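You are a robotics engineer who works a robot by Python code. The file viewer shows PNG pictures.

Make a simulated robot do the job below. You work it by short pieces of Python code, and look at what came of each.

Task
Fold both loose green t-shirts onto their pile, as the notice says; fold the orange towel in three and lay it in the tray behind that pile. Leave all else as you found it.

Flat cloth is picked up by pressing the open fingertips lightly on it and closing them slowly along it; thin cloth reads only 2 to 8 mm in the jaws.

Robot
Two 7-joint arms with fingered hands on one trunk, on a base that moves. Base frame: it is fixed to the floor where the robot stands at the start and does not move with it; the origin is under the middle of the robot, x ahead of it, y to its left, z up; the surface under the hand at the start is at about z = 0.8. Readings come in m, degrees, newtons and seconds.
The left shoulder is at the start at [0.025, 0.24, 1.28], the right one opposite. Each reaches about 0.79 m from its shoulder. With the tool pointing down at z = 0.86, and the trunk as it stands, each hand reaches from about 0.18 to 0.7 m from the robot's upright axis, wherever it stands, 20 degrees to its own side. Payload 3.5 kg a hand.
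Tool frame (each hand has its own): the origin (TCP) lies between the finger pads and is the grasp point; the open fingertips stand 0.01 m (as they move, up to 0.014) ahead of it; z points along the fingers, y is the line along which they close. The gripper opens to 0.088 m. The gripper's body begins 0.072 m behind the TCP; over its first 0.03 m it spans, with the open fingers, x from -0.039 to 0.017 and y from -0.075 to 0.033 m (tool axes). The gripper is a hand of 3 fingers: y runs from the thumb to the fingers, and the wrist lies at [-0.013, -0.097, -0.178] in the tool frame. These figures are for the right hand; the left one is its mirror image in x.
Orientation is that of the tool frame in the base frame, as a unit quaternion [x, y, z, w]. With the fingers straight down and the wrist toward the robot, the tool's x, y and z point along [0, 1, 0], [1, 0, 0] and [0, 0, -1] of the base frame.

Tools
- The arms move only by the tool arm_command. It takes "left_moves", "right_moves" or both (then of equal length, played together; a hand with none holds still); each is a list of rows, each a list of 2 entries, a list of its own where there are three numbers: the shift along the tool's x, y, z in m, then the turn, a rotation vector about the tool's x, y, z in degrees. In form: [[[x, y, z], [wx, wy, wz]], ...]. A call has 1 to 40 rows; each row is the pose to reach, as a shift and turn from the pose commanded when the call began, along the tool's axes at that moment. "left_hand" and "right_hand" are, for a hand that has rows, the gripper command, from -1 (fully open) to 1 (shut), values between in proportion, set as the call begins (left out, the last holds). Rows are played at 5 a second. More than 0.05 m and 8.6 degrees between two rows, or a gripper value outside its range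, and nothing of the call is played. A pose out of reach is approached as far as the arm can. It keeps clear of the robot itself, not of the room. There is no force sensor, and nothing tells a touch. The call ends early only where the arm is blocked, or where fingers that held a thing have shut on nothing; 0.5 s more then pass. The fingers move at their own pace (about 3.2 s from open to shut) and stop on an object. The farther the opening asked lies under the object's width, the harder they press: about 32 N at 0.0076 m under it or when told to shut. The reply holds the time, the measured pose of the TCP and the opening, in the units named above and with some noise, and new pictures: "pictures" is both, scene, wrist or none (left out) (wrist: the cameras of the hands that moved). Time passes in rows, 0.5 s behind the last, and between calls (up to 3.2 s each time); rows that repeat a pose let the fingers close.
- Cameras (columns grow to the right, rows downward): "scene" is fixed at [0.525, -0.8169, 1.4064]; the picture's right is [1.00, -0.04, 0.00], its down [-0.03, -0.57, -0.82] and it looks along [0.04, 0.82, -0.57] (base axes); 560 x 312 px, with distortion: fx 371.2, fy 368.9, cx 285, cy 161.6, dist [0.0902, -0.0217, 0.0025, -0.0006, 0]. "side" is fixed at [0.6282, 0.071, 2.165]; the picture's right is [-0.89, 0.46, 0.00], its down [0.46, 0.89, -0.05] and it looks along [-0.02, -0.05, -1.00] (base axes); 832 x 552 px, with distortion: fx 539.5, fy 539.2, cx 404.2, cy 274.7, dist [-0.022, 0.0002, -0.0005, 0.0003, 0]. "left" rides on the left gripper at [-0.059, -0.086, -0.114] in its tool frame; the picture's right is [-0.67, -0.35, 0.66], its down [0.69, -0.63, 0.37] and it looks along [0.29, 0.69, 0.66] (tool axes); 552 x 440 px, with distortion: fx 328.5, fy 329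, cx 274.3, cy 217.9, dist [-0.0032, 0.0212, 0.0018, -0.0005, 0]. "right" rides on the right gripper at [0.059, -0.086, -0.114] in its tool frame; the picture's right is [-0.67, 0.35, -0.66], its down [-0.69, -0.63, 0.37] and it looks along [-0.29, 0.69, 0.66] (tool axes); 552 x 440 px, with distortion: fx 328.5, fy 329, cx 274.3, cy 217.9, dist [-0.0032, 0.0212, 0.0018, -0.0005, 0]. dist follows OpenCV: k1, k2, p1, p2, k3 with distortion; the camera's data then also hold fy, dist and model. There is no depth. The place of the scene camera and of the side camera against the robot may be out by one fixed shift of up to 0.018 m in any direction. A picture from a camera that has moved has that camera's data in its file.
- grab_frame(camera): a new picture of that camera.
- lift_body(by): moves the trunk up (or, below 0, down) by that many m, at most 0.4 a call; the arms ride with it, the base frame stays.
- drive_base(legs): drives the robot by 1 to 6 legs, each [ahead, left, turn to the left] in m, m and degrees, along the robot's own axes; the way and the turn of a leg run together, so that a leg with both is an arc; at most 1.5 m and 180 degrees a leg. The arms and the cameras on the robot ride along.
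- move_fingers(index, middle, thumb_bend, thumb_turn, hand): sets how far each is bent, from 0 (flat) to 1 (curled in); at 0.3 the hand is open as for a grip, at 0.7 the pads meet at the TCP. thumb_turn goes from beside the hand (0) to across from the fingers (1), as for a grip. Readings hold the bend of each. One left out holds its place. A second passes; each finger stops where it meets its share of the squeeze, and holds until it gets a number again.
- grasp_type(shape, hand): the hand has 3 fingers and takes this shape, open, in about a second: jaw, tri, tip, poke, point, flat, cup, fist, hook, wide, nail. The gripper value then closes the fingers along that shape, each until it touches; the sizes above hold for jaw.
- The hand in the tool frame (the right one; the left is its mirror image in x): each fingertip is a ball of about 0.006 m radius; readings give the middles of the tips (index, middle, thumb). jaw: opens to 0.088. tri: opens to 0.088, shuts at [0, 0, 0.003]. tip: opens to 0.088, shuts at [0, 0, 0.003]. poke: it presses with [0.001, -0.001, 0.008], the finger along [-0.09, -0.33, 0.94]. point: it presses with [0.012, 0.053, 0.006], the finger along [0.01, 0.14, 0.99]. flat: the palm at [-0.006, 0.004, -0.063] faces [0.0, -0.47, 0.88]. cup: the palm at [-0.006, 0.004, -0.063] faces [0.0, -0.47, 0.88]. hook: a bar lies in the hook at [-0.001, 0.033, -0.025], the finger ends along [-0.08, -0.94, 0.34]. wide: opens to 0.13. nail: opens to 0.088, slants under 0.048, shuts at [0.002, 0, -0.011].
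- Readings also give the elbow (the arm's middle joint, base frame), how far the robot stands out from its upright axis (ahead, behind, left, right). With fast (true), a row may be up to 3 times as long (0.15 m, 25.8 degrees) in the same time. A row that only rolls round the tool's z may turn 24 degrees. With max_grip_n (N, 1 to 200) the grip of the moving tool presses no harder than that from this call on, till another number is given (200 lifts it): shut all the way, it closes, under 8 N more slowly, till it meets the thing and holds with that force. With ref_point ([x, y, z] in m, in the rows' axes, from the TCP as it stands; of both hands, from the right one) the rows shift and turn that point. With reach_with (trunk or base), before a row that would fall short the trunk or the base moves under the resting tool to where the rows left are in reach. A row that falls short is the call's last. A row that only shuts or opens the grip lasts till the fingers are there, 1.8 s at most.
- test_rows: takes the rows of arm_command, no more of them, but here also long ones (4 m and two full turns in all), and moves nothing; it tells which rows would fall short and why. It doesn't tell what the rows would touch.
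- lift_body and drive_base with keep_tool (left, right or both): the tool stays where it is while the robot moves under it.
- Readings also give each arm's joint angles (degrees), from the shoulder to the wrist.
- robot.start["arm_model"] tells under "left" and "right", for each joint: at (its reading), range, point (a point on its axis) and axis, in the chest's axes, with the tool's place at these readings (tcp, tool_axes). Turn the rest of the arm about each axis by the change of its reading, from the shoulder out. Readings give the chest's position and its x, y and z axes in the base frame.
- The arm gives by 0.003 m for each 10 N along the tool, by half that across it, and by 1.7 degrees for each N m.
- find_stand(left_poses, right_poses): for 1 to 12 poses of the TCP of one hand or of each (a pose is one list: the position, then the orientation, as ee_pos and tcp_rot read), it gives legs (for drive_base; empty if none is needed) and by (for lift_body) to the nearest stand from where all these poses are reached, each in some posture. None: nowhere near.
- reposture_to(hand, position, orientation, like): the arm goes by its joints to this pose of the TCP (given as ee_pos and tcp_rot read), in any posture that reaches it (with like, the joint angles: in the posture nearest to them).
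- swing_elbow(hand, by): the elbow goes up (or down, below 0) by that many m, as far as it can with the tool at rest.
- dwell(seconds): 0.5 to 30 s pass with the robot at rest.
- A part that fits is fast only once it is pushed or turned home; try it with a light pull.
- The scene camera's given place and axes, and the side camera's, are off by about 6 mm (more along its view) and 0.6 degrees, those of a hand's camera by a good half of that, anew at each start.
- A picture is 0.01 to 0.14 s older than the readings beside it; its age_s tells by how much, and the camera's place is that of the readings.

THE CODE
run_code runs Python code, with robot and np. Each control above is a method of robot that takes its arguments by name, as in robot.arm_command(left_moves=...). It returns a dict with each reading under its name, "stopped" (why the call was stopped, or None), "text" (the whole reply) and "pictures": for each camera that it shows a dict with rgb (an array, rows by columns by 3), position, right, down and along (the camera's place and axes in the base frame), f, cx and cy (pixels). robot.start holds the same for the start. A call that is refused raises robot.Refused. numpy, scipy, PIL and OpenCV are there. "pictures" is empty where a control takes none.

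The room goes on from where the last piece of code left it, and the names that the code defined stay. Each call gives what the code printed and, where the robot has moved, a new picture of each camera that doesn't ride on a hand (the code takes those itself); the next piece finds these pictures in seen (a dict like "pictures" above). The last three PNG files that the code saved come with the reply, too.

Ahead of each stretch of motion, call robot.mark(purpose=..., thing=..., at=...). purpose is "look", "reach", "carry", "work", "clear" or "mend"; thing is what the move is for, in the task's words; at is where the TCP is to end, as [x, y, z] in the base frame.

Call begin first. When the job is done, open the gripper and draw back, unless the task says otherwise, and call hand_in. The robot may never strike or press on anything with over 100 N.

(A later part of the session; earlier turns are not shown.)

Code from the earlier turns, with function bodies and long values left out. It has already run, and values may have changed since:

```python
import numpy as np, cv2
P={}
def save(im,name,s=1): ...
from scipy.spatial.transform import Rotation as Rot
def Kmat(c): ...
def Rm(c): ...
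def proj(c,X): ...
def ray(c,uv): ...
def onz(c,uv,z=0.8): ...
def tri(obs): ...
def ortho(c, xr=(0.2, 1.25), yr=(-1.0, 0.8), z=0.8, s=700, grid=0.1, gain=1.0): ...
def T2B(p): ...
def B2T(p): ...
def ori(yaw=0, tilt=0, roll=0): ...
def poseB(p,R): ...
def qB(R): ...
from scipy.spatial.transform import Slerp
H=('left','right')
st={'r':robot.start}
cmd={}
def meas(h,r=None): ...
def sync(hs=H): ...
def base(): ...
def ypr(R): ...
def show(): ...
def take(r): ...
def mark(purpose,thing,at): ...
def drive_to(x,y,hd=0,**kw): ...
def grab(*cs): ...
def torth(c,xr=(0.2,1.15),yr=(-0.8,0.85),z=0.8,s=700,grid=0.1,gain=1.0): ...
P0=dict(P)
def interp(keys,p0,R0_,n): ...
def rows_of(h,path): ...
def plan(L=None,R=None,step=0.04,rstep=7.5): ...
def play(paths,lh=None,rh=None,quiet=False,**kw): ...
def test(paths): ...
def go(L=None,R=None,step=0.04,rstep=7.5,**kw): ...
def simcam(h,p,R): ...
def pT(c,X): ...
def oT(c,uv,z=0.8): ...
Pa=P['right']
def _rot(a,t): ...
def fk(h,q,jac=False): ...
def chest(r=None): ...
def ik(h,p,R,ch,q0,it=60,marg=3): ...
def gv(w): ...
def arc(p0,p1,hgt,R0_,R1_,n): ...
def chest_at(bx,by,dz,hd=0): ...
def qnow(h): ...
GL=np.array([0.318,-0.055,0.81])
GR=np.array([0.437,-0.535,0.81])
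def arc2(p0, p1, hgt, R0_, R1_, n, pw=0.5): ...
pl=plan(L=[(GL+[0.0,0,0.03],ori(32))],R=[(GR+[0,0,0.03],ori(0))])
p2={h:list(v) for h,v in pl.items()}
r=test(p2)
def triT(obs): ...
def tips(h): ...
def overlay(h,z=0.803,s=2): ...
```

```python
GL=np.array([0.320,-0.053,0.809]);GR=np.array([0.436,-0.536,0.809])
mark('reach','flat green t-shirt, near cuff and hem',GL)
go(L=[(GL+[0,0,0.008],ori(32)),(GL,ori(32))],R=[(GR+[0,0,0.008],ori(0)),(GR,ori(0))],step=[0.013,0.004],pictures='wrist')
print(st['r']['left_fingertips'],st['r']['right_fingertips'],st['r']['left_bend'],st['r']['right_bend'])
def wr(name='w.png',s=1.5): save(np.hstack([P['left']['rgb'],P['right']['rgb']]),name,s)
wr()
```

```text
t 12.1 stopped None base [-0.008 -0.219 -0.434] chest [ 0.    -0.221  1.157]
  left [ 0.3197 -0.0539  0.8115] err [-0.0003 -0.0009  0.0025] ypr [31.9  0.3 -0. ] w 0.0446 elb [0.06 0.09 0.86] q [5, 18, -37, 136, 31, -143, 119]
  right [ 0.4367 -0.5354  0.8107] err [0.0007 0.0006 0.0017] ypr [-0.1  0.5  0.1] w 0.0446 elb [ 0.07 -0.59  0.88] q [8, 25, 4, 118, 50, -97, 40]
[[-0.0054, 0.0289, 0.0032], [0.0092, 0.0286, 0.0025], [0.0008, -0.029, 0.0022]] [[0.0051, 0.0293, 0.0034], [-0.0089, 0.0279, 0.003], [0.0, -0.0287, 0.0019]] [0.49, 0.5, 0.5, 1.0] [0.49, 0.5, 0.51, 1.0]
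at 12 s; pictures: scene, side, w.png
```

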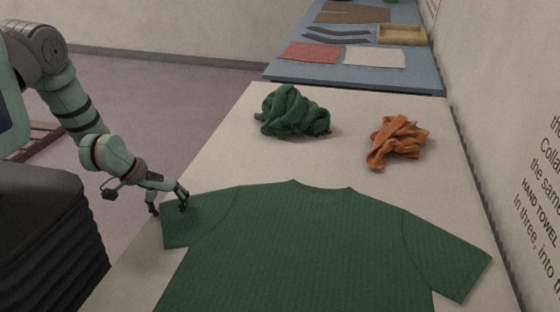

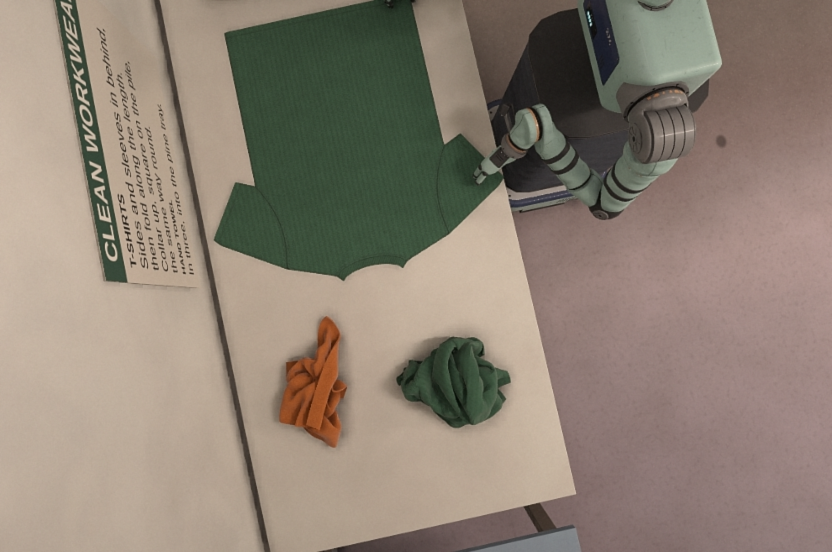

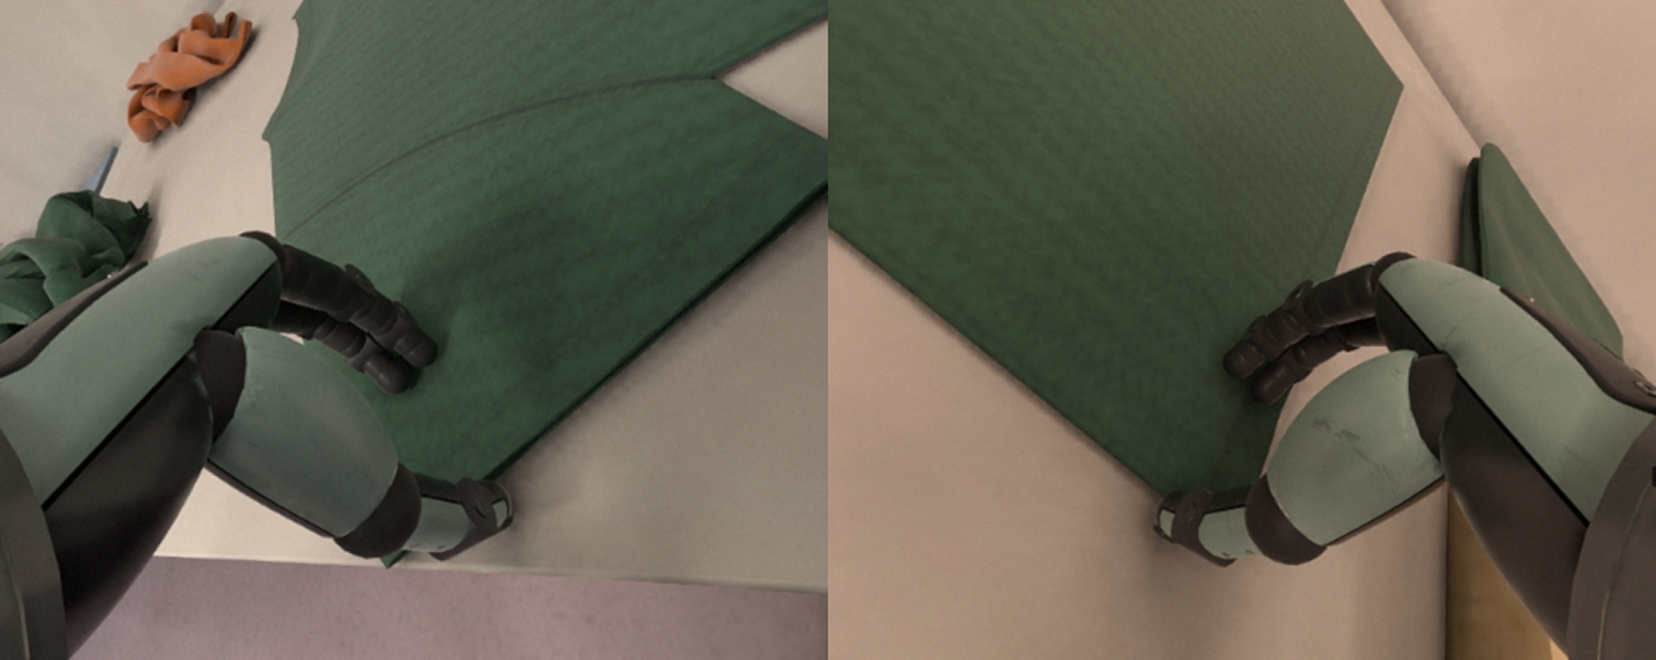

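```python
def hold(hs=H,n=1,**kw): return play({h:[cmd[h]]*n for h in hs},**kw)
mark('work','pinch the near cuff and hem corner of the t-shirt',GL)
hold(lh=1,rh=1,pictures='wrist')
print(st['r']['left_fingertips'],st['r']['right_fingertips'],st['r']['left_bend'],st['r']['right_bend'])
wr()
```

```text
t 15.0 stopped None base [-0.008 -0.219 -0.434] chest [-0.    -0.22   1.157]
  left [ 0.3199 -0.0538  0.8123] err [-0.0001 -0.0008  0.0033] ypr [32.   0.1 -0.1] w 0.0 elb [0.06 0.09 0.86] q [5, 17, -37, 136, 32, -143, 118]
  right [ 0.4372 -0.5351  0.8118] err [0.0012 0.0009 0.0028] ypr [-0.1  0.4 -0. ] w 0.0 elb [ 0.08 -0.59  0.88] q [8, 25, 4, 118, 50, -97, 40]
[[-0.0066, 0.0027, 0.0036], [0.0093, 0.0037, 0.0034], [0.0013, -0.0084, 0.0045]] [[0.0049, 0.0056, 0.0035], [-0.0084, 0.0051, 0.0042], [-0.0003, -0.0065, 0.0035]] [0.7, 0.71, 0.7, 1.0] [0.68, 0.7, 0.7, 1.0]
at 15 s; pictures: scene, side, w.png
```

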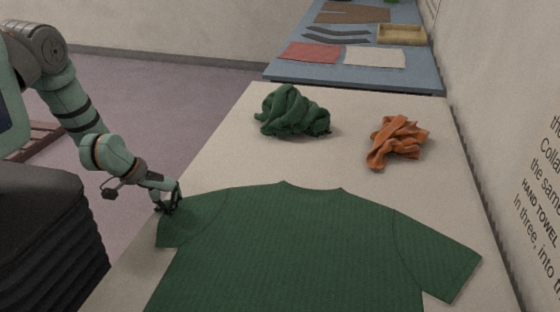

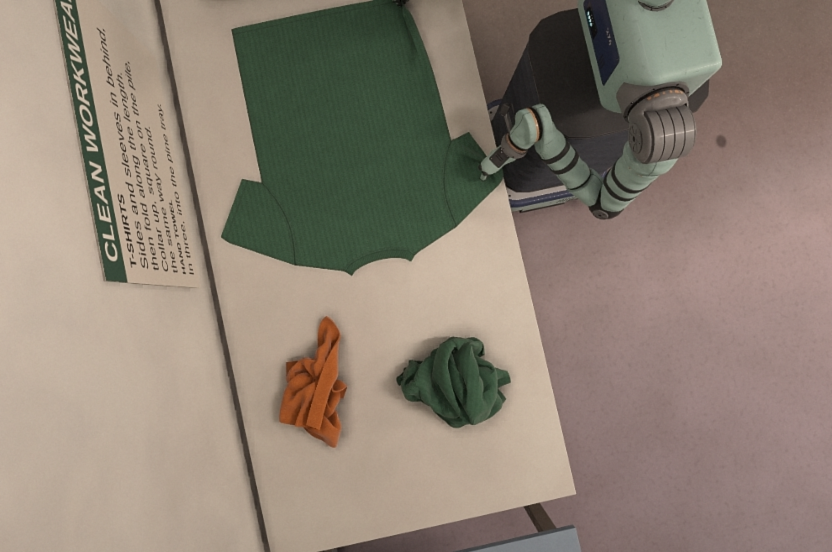

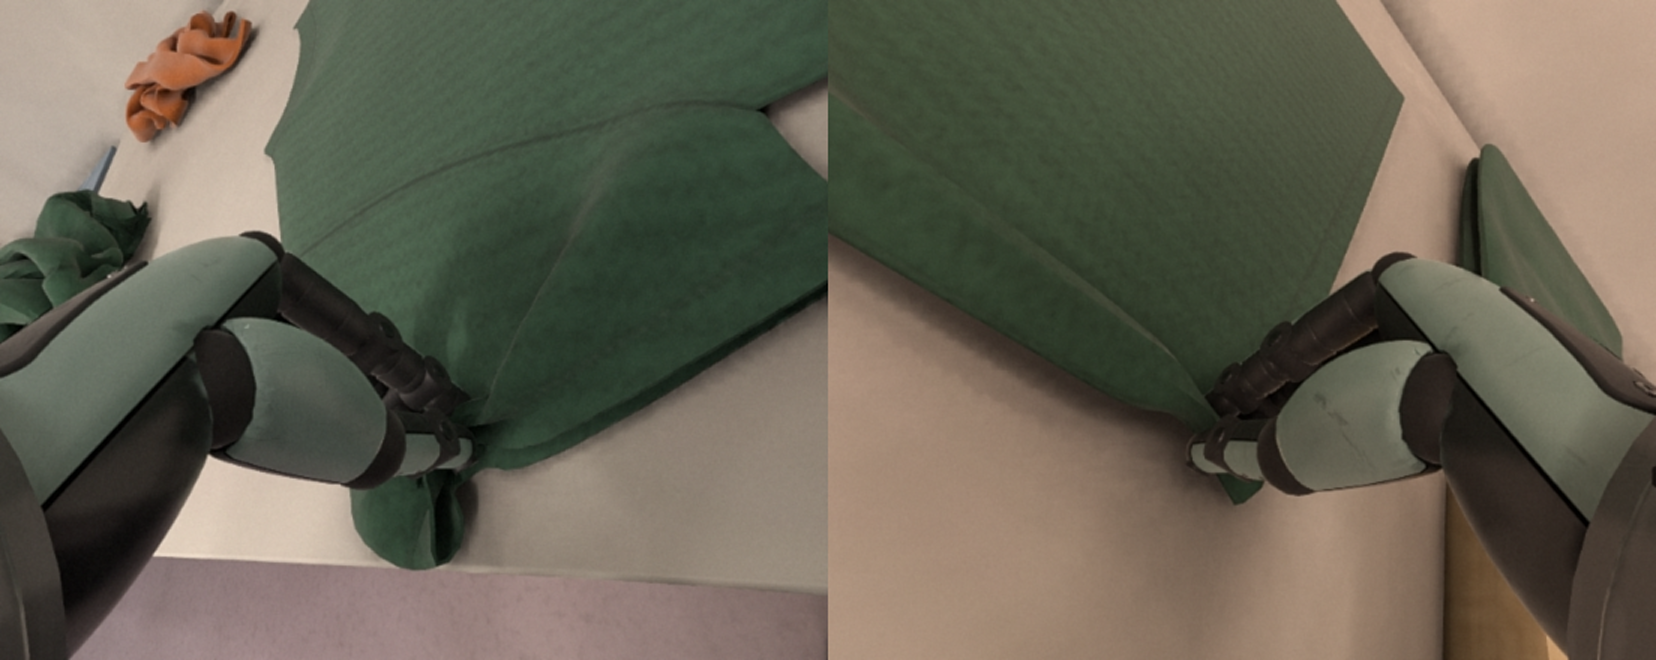

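```python
mark('work','draw the flat t-shirt nearer by cuff and hem',GL+[-0.17,0,0.025])
go(L=[(GL+[-0.004,0,0.026],ori(28))],R=[(GR+[-0.004,0,0.022],ori(0))],step=0.009,pictures='wrist')
wr()
```

```text
t 16.6 stopped None base [-0.008 -0.219 -0.434] chest [ 0.001 -0.221  1.157]
  left [ 0.3162 -0.0542  0.836 ] err [ 0.0002 -0.0012  0.001 ] ypr [28.1 -0.2  0. ] w 0.0 elb [0.06 0.08 0.86] q [5, 16, -35, 141, 36, -148, 115]
  right [ 0.4333 -0.5358  0.8308] err [ 0.0013  0.0002 -0.0002] ypr [-0.1  0.2  0. ] w 0.0 elb [ 0.08 -0.59  0.88] q [9, 25, 5, 122, 54, -102, 43]
at 17 s; pictures: scene, side, w.png
```

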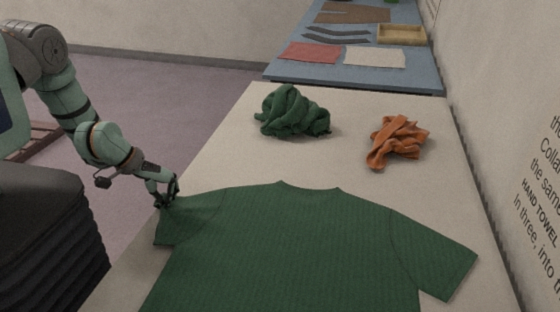

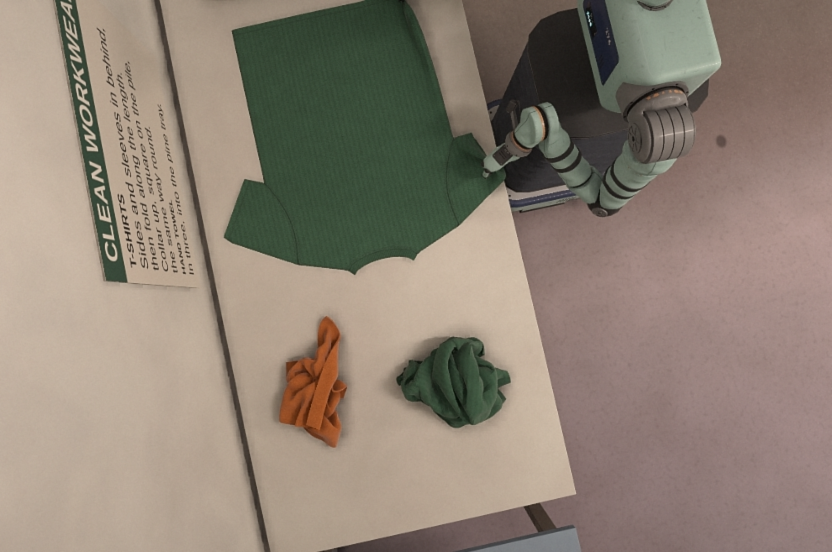

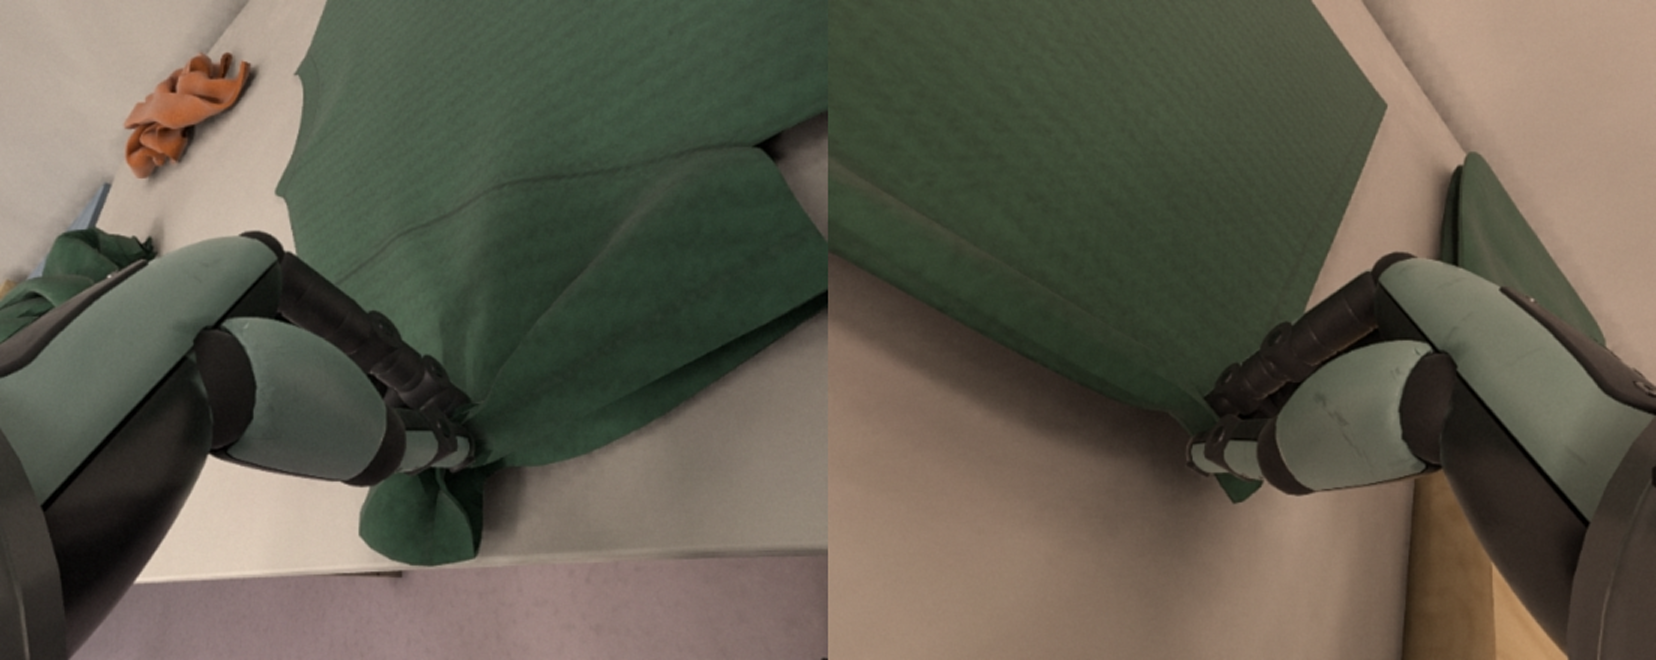

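```python
drive_to(-0.158,-0.218,0); show()
grab('side','left','right'); wr()
save(torth(P['side'],xr=(0.05,1.0),yr=(-0.7,0.3),z=0.803,s=1000),'o1.png')
```

```text
t 18.4 stopped None base [-0.158 -0.225  0.066] chest [-0.141 -0.22   1.157]
  left [ 0.1716 -0.0501  0.8343] err [0. 0. 0.] ypr [28.7 -0.2  0.1] w 0.0 elb [-0.09  0.09  0.86] q [5, 16, -35, 141, 36, -148, 115]
  right [ 0.2921 -0.531   0.8284] err [0. 0. 0.] ypr [ 0.4 -0.   0.2] w 0.0 elb [-0.06 -0.59  0.88] q [9, 25, 5, 121, 54, -102, 43]
at 19 s; pictures: scene, side, w.png, o1.png
```

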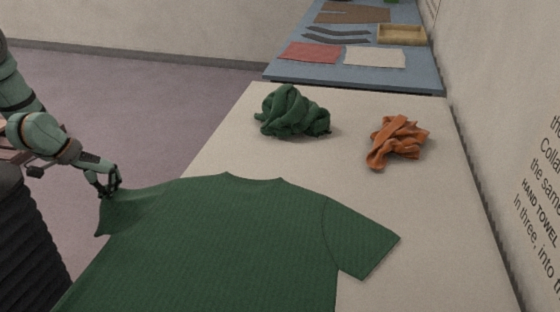

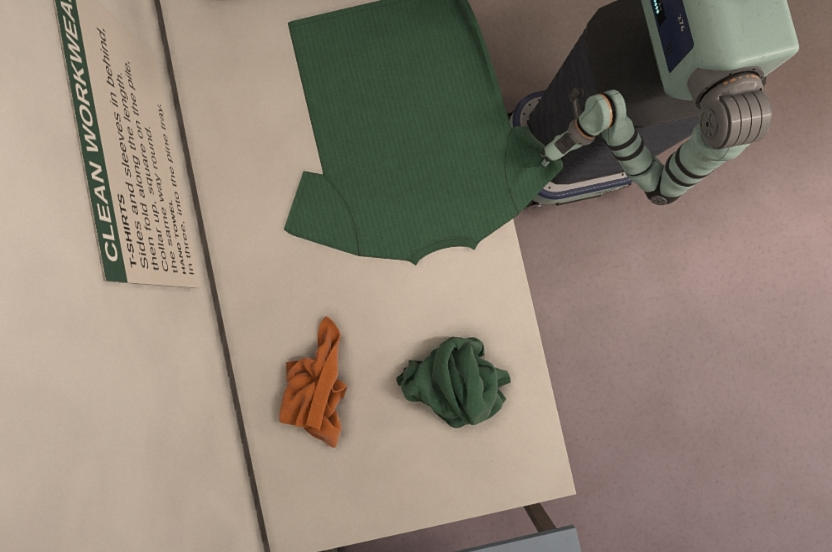

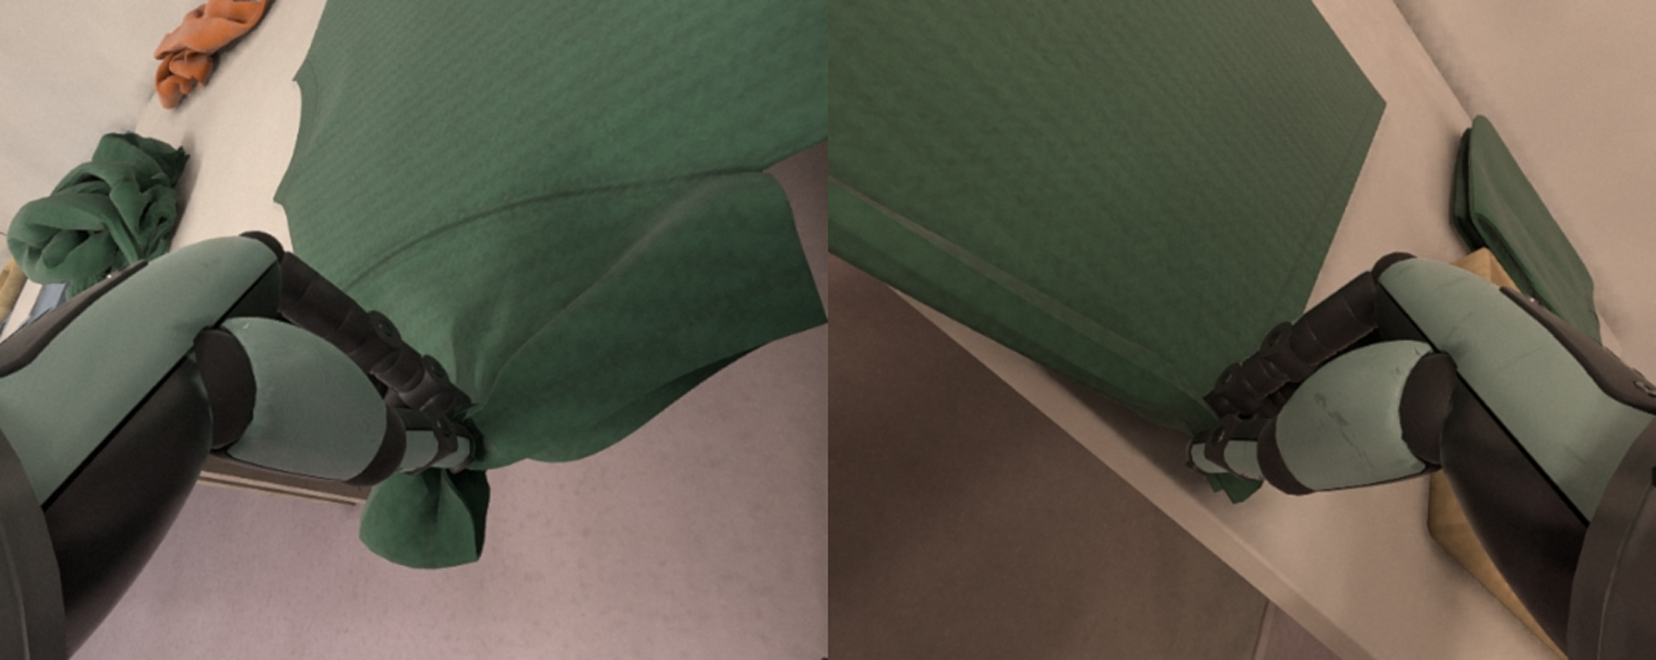

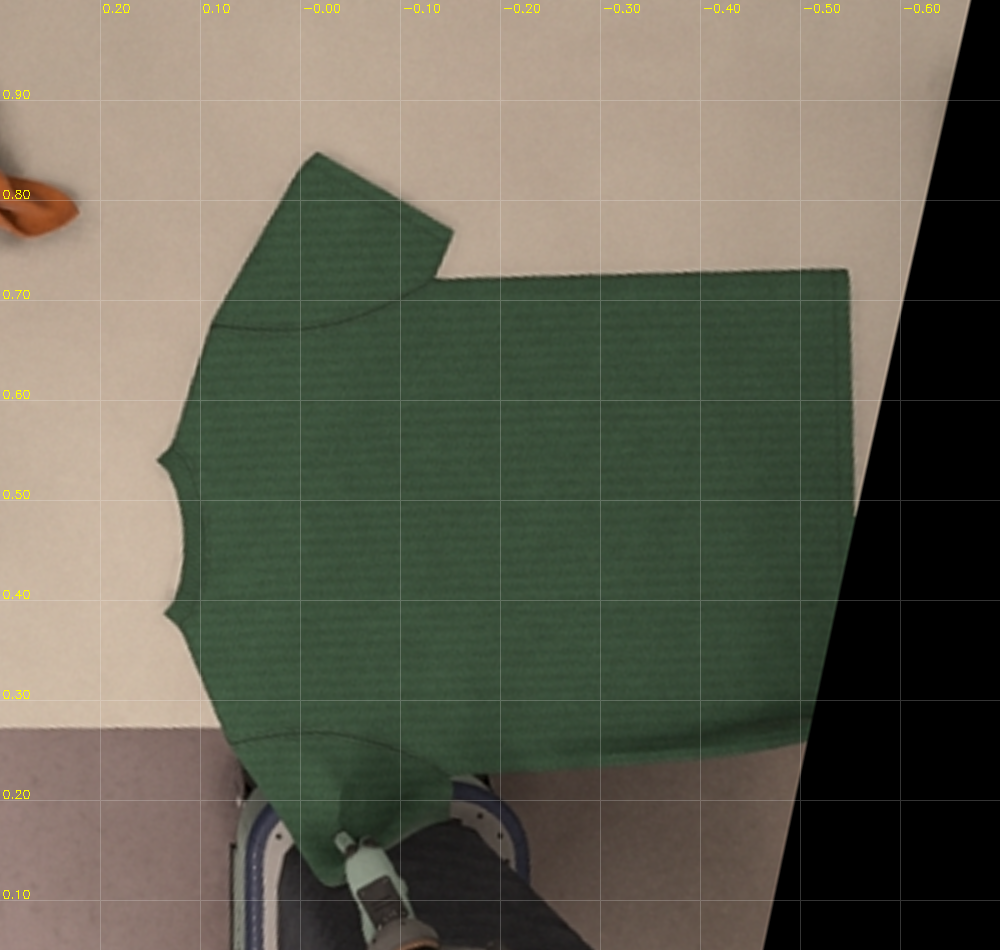

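```python
EL=np.array([0.492,-0.045,0.845]);ER=np.array([0.397,-0.530,0.835])
mark('work','fold near side and sleeve of the t-shirt in',EL)
pl={'left':arc2(cmd['left'][0],EL,0.10,cmd['left'][1],ori(-22,-5),15,0.6),'right':arc2(cmd['right'][0],ER,0.028,cmd['right'][1],ori(0,-25),15,0.6)}
r=test(pl)
if 'every row' in r['text']:
    play(pl,pictures='wrist'); wr()
    grab('side');save(torth(P['side'],xr=(0.15,1.0),yr=(-0.7,0.3),z=0.803,s=1000),'o1.png')
```

```text
every row is in reach
left fingertips at the last pose, as now bent (base frame): [[0.46, -0.176, 0.844], [0.469, -0.164, 0.845], [0.455, -0.166, 0.845]]
right fingertips at the last pose, as now bent (base frame): [[0.247, -0.61, 0.832], [0.244, -0.623, 0.832], [0.235, -0.612, 0.837]]
t 23.2 stopped None base [-0.158 -0.225  0.066] chest [-0.143 -0.22   1.157]
  left [ 0.4892 -0.0448  0.8479] err [-0.0028  0.0002  0.0029] ypr [-21.9  -4.6   0.3] w 0.0 elb [0.14 0.08 0.98] q [53, 21, -14, 68, 57, -88, 24]
  right [ 0.394  -0.5301  0.8375] err [-0.003  -0.0001  0.0025] ypr [  0.2 -24.4   0. ] w 0.0 elb [ 0.1  -0.57  0.95] q [42, 27, 0, 79, 70, -125, 51]
at 24 s; pictures: scene, side, w.png, o1.png
```

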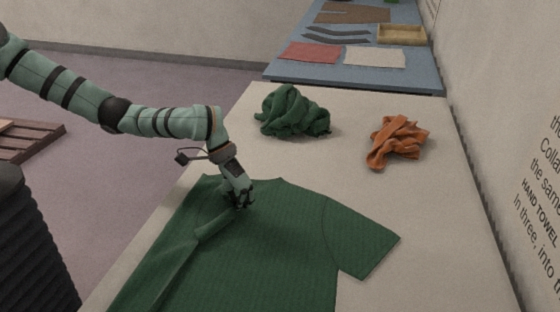

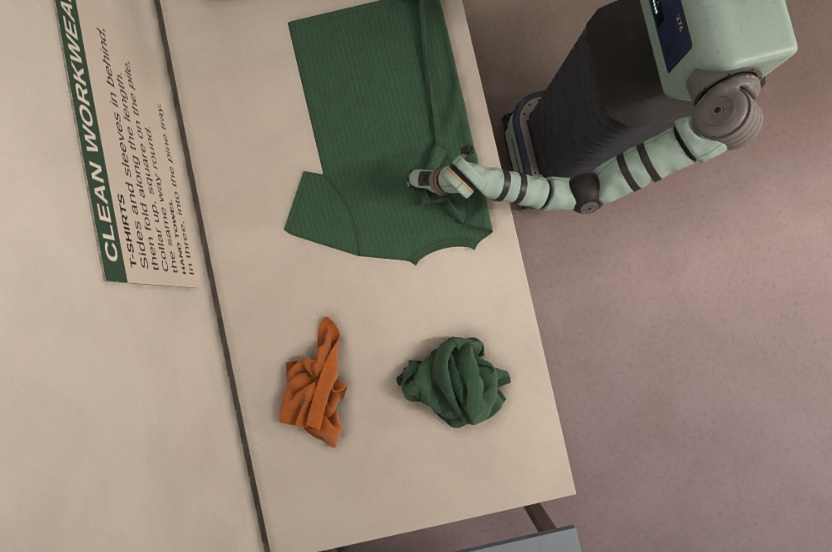

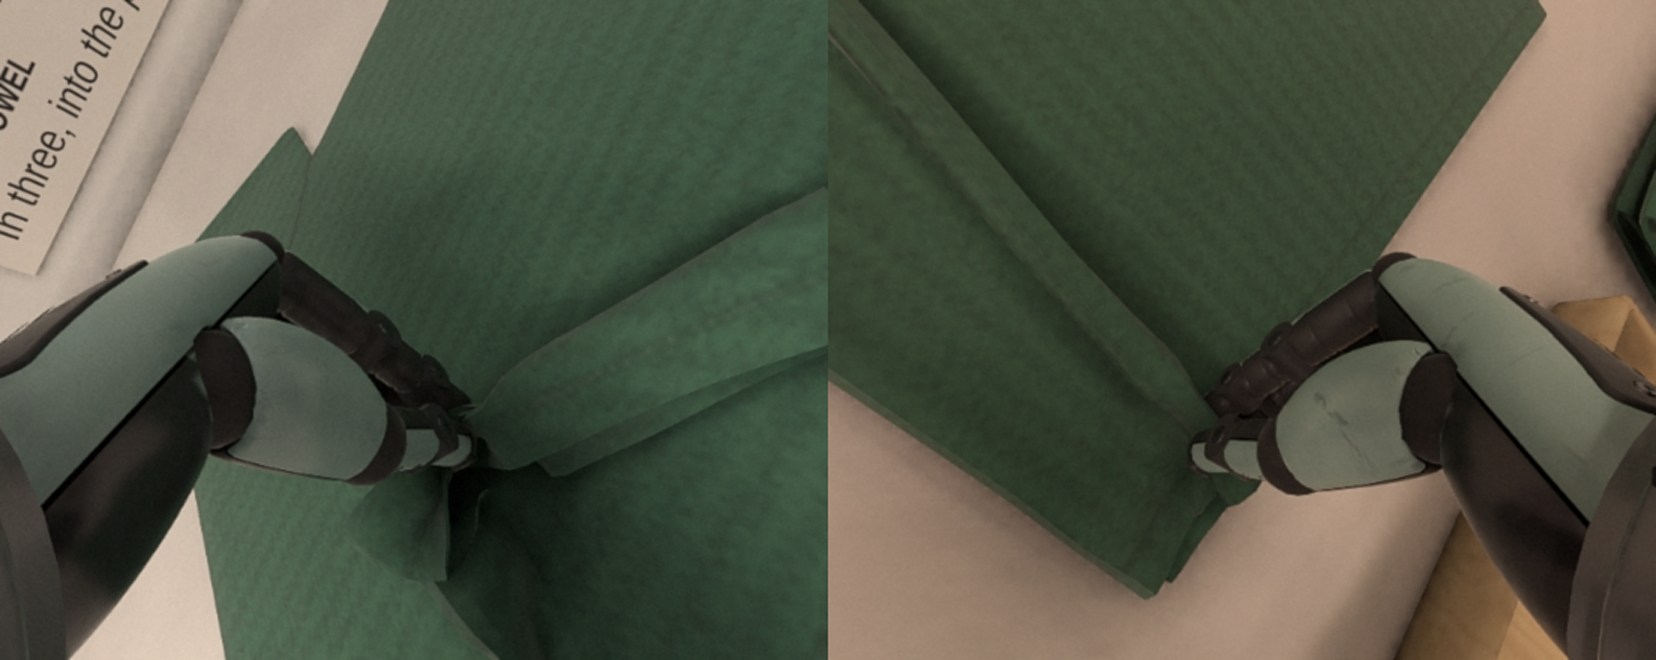

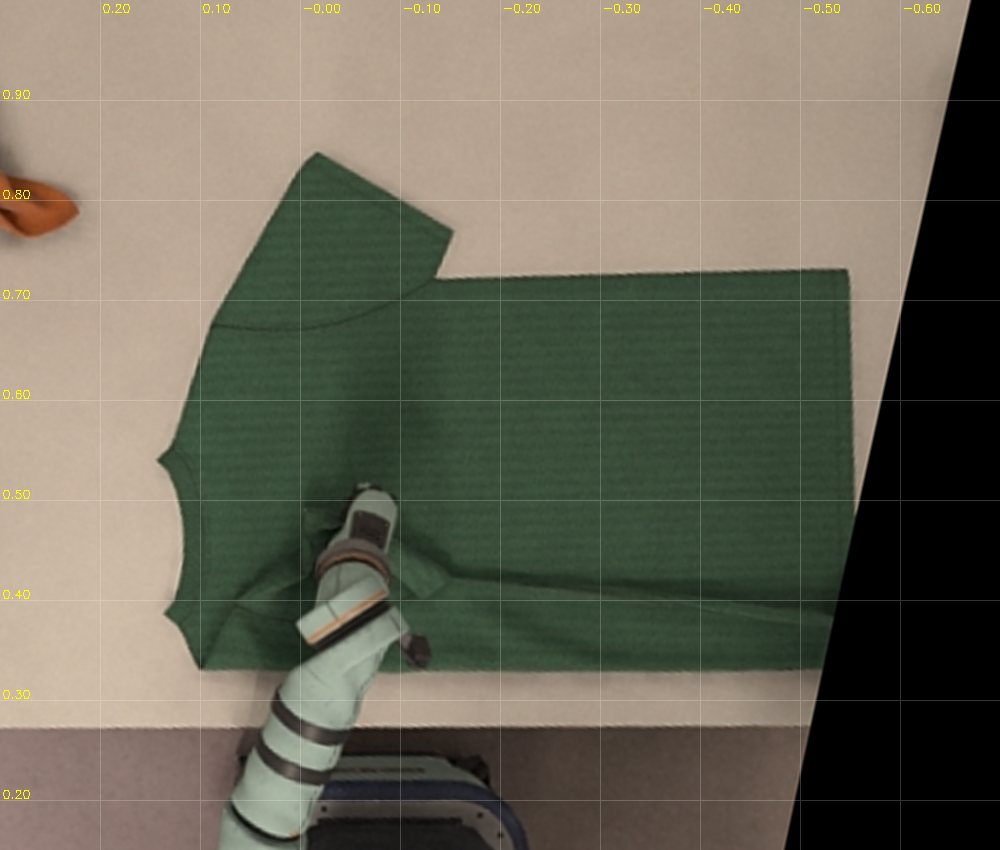

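```python
mark('work','fold near side and sleeve of the t-shirt in',[0.505,-0.045,0.842])
drive_to(0.06,-0.235,0,keep_tool='both'); show()
for tl in(-55,-45):
    pl=plan(L=[([0.507,-0.043,0.842],ori(-22,tl))],R=[([0.425,-0.528,0.838],ori(0,tl))])
    test(pl)
```

```text
t 29.8 stopped None base [ 0.061 -0.227  0.266] chest [ 0.076 -0.23   1.157]
  left [ 0.4919 -0.0451  0.8479] err [0. 0. 0.] ypr [-21.9  -4.9   0.1] w 0.0 elb [0.21 0.13 0.89] q [19, 26, -13, 125, 65, -115, 50]
  right [ 0.3971 -0.5298  0.837 ] err [0. 0. 0.] ypr [  0.2 -24.9  -0.2] w 0.0 elb [ 0.15 -0.63  0.9 ] q [7, 33, 2, 131, 95, -148, 83]
every row is in reach
left fingertips at the last pose, as now bent (base frame): [[0.474, -0.176, 0.838], [0.483, -0.165, 0.839], [0.473, -0.168, 0.846]]
right fingertips at the last pose, as now bent (base frame): [[0.274, -0.616, 0.832], [0.271, -0.629, 0.832], [0.266, -0.619, 0.842]]
every row is in reach
left fingertips at the last pose, as now bent (base frame): [[0.475, -0.177, 0.838], [0.484, -0.165, 0.839], [0.473, -0.168, 0.845]]
right fingertips at the last pose, as now bent (base frame): [[0.275, -0.616, 0.832], [0.272, -0.629, 0.832], [0.265, -0.619, 0.84]]
at 30 s; pictures: scene, side
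```

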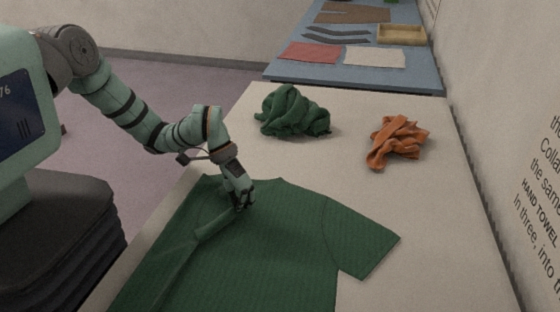

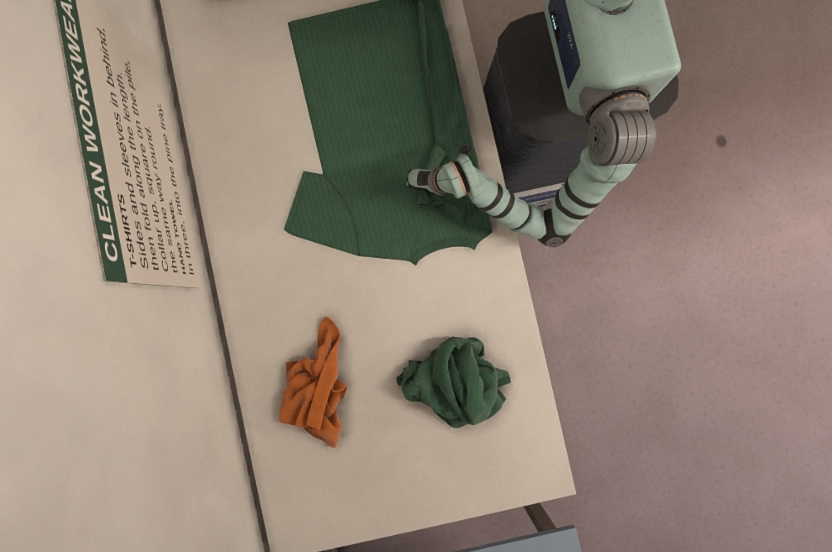

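```python
go(L=[([0.503,-0.043,0.838],ori(-22,-55))],R=[([0.422,-0.528,0.834],ori(0,-55))],pictures='wrist'); wr()
def top(xr=(0.15,1.0),yr=(-0.7,0.3),z=0.805,s=1000,name='o1.png',gain=1.3):
    grab('side');save(torth(P['side'],xr=xr,yr=yr,z=z,s=s,gain=gain),name)
top()
```

```text
t 35.6 stopped None base [ 0.061 -0.227  0.266] chest [ 0.078 -0.23   1.157]
  left [ 0.5032 -0.043   0.8384] err [0.0002 0.     0.0004] ypr [-22.2 -55.    0.3] w 0.0 elb [0.37 0.13 1.02] q [58, 36, -48, 82, 123, -142, 82]
  right [ 0.4226 -0.5285  0.8339] err [ 0.0006 -0.0005 -0.0001] ypr [  0.2 -54.8  -0. ] w 0.0 elb [ 0.26 -0.69  1.01] q [34, 56, -30, 102, 126, -140, 94]
at 37 s; pictures: scene, side, w.png, o1.png
```

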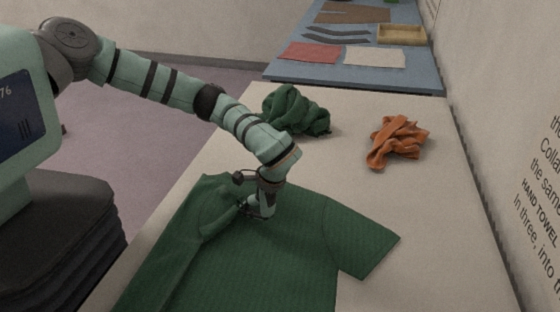

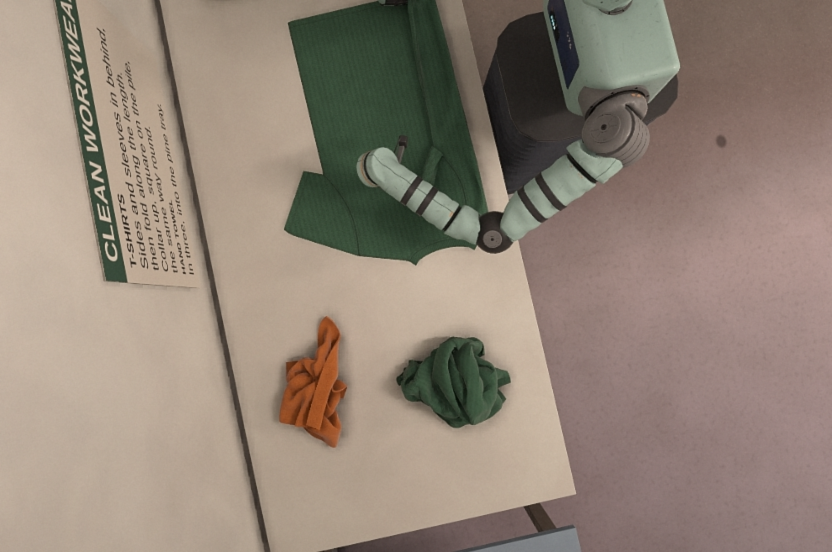

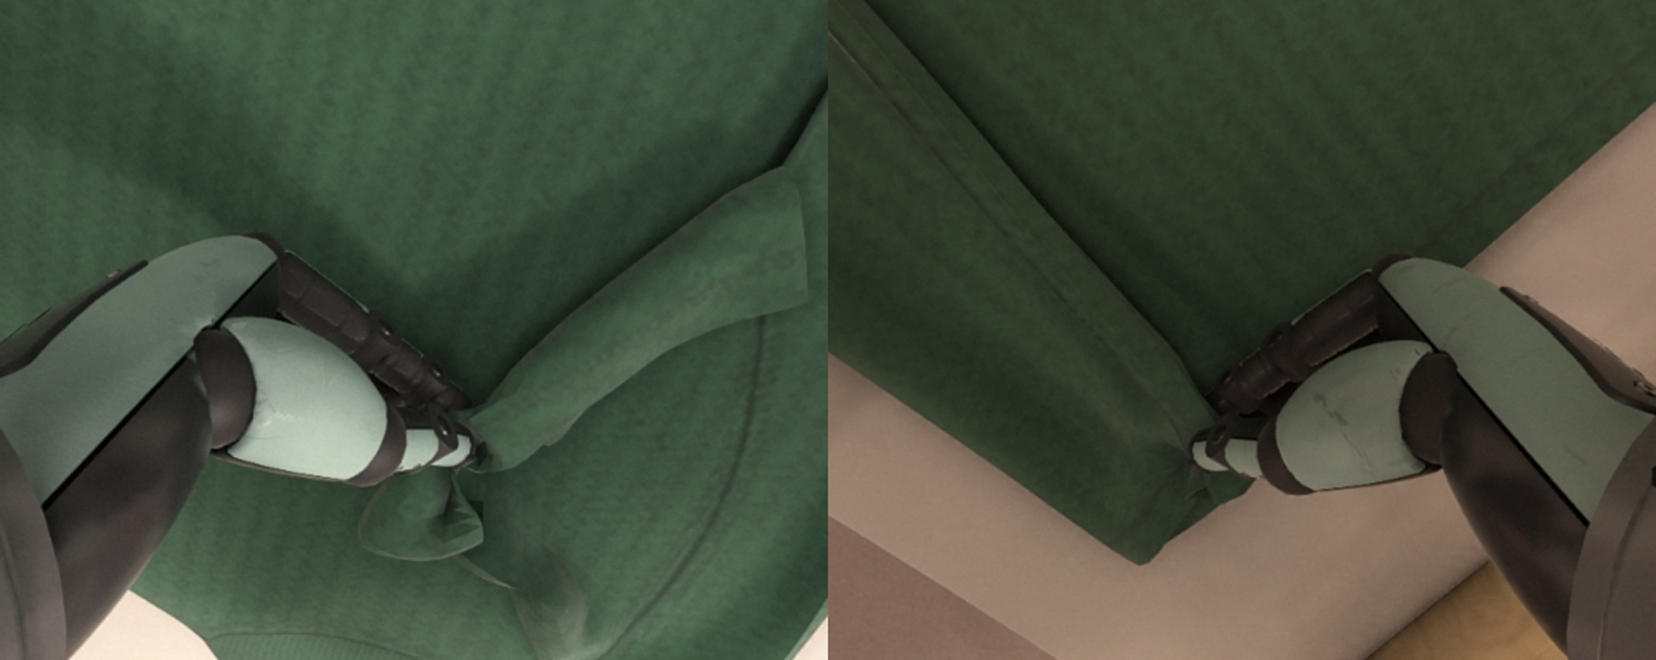

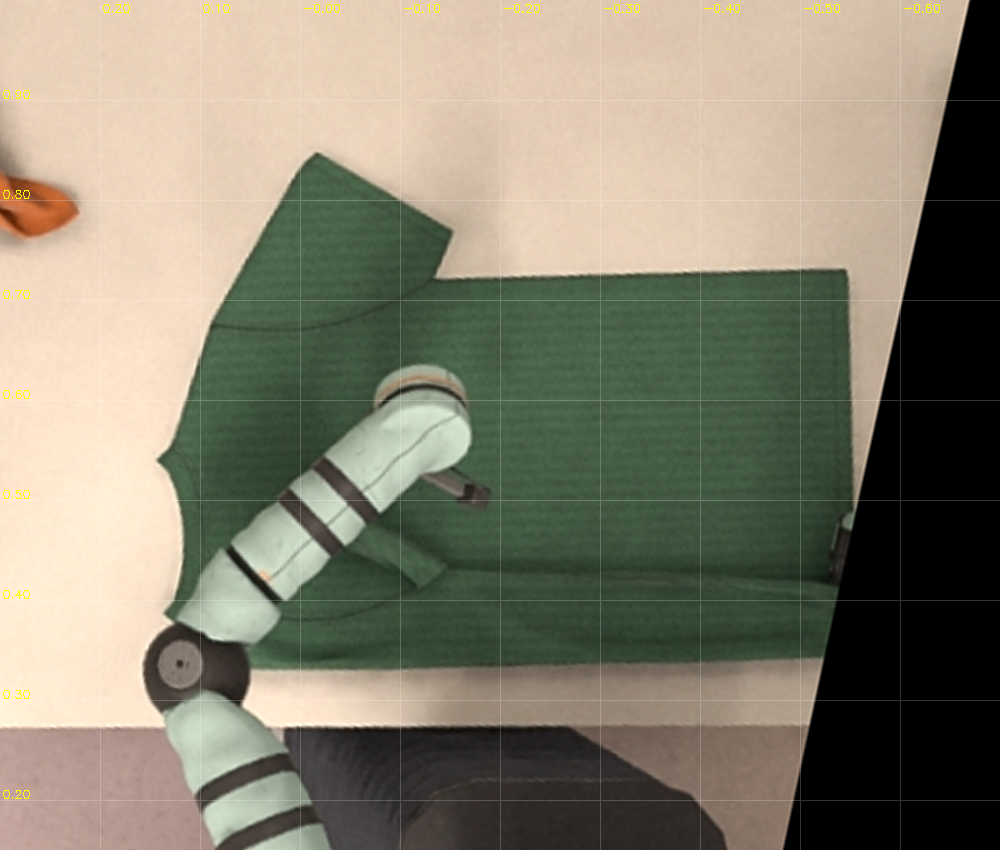

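```python
mark('clear','near flap of the t-shirt',[0.64,-0.05,0.90])
hold(lh=gv(0.034),rh=gv(0.034),quiet=True)
go(L=[([0.545,-0.058,0.846],ori(-22,-55)),([0.64,-0.055,0.90],ori(-25,-10))],R=[([0.465,-0.528,0.842],ori(0,-55)),([0.58,-0.528,0.89],ori(0,-10))],step=[0.02,0.04],pictures='wrist'); wr();top()
```

```text
t 40.7 stopped None base [ 0.061 -0.227  0.266] chest [ 0.077 -0.229  1.157]
  left [ 0.6404 -0.0544  0.9012] err [0.0004 0.0006 0.0012] ypr [-24.9  -9.9   0.2] w 0.0341 elb [0.35 0.13 0.99] q [51, 33, -22, 89, 78, -107, 44]
  right [ 0.5795 -0.5288  0.8909] err [-0.0005 -0.0008  0.0009] ypr [  0.  -10.2   0.1] w 0.0353 elb [ 0.28 -0.65  0.97] q [33, 43, -9, 106, 77, -115, 65]
at 41 s; pictures: scene, side, w.png, o1.png
```

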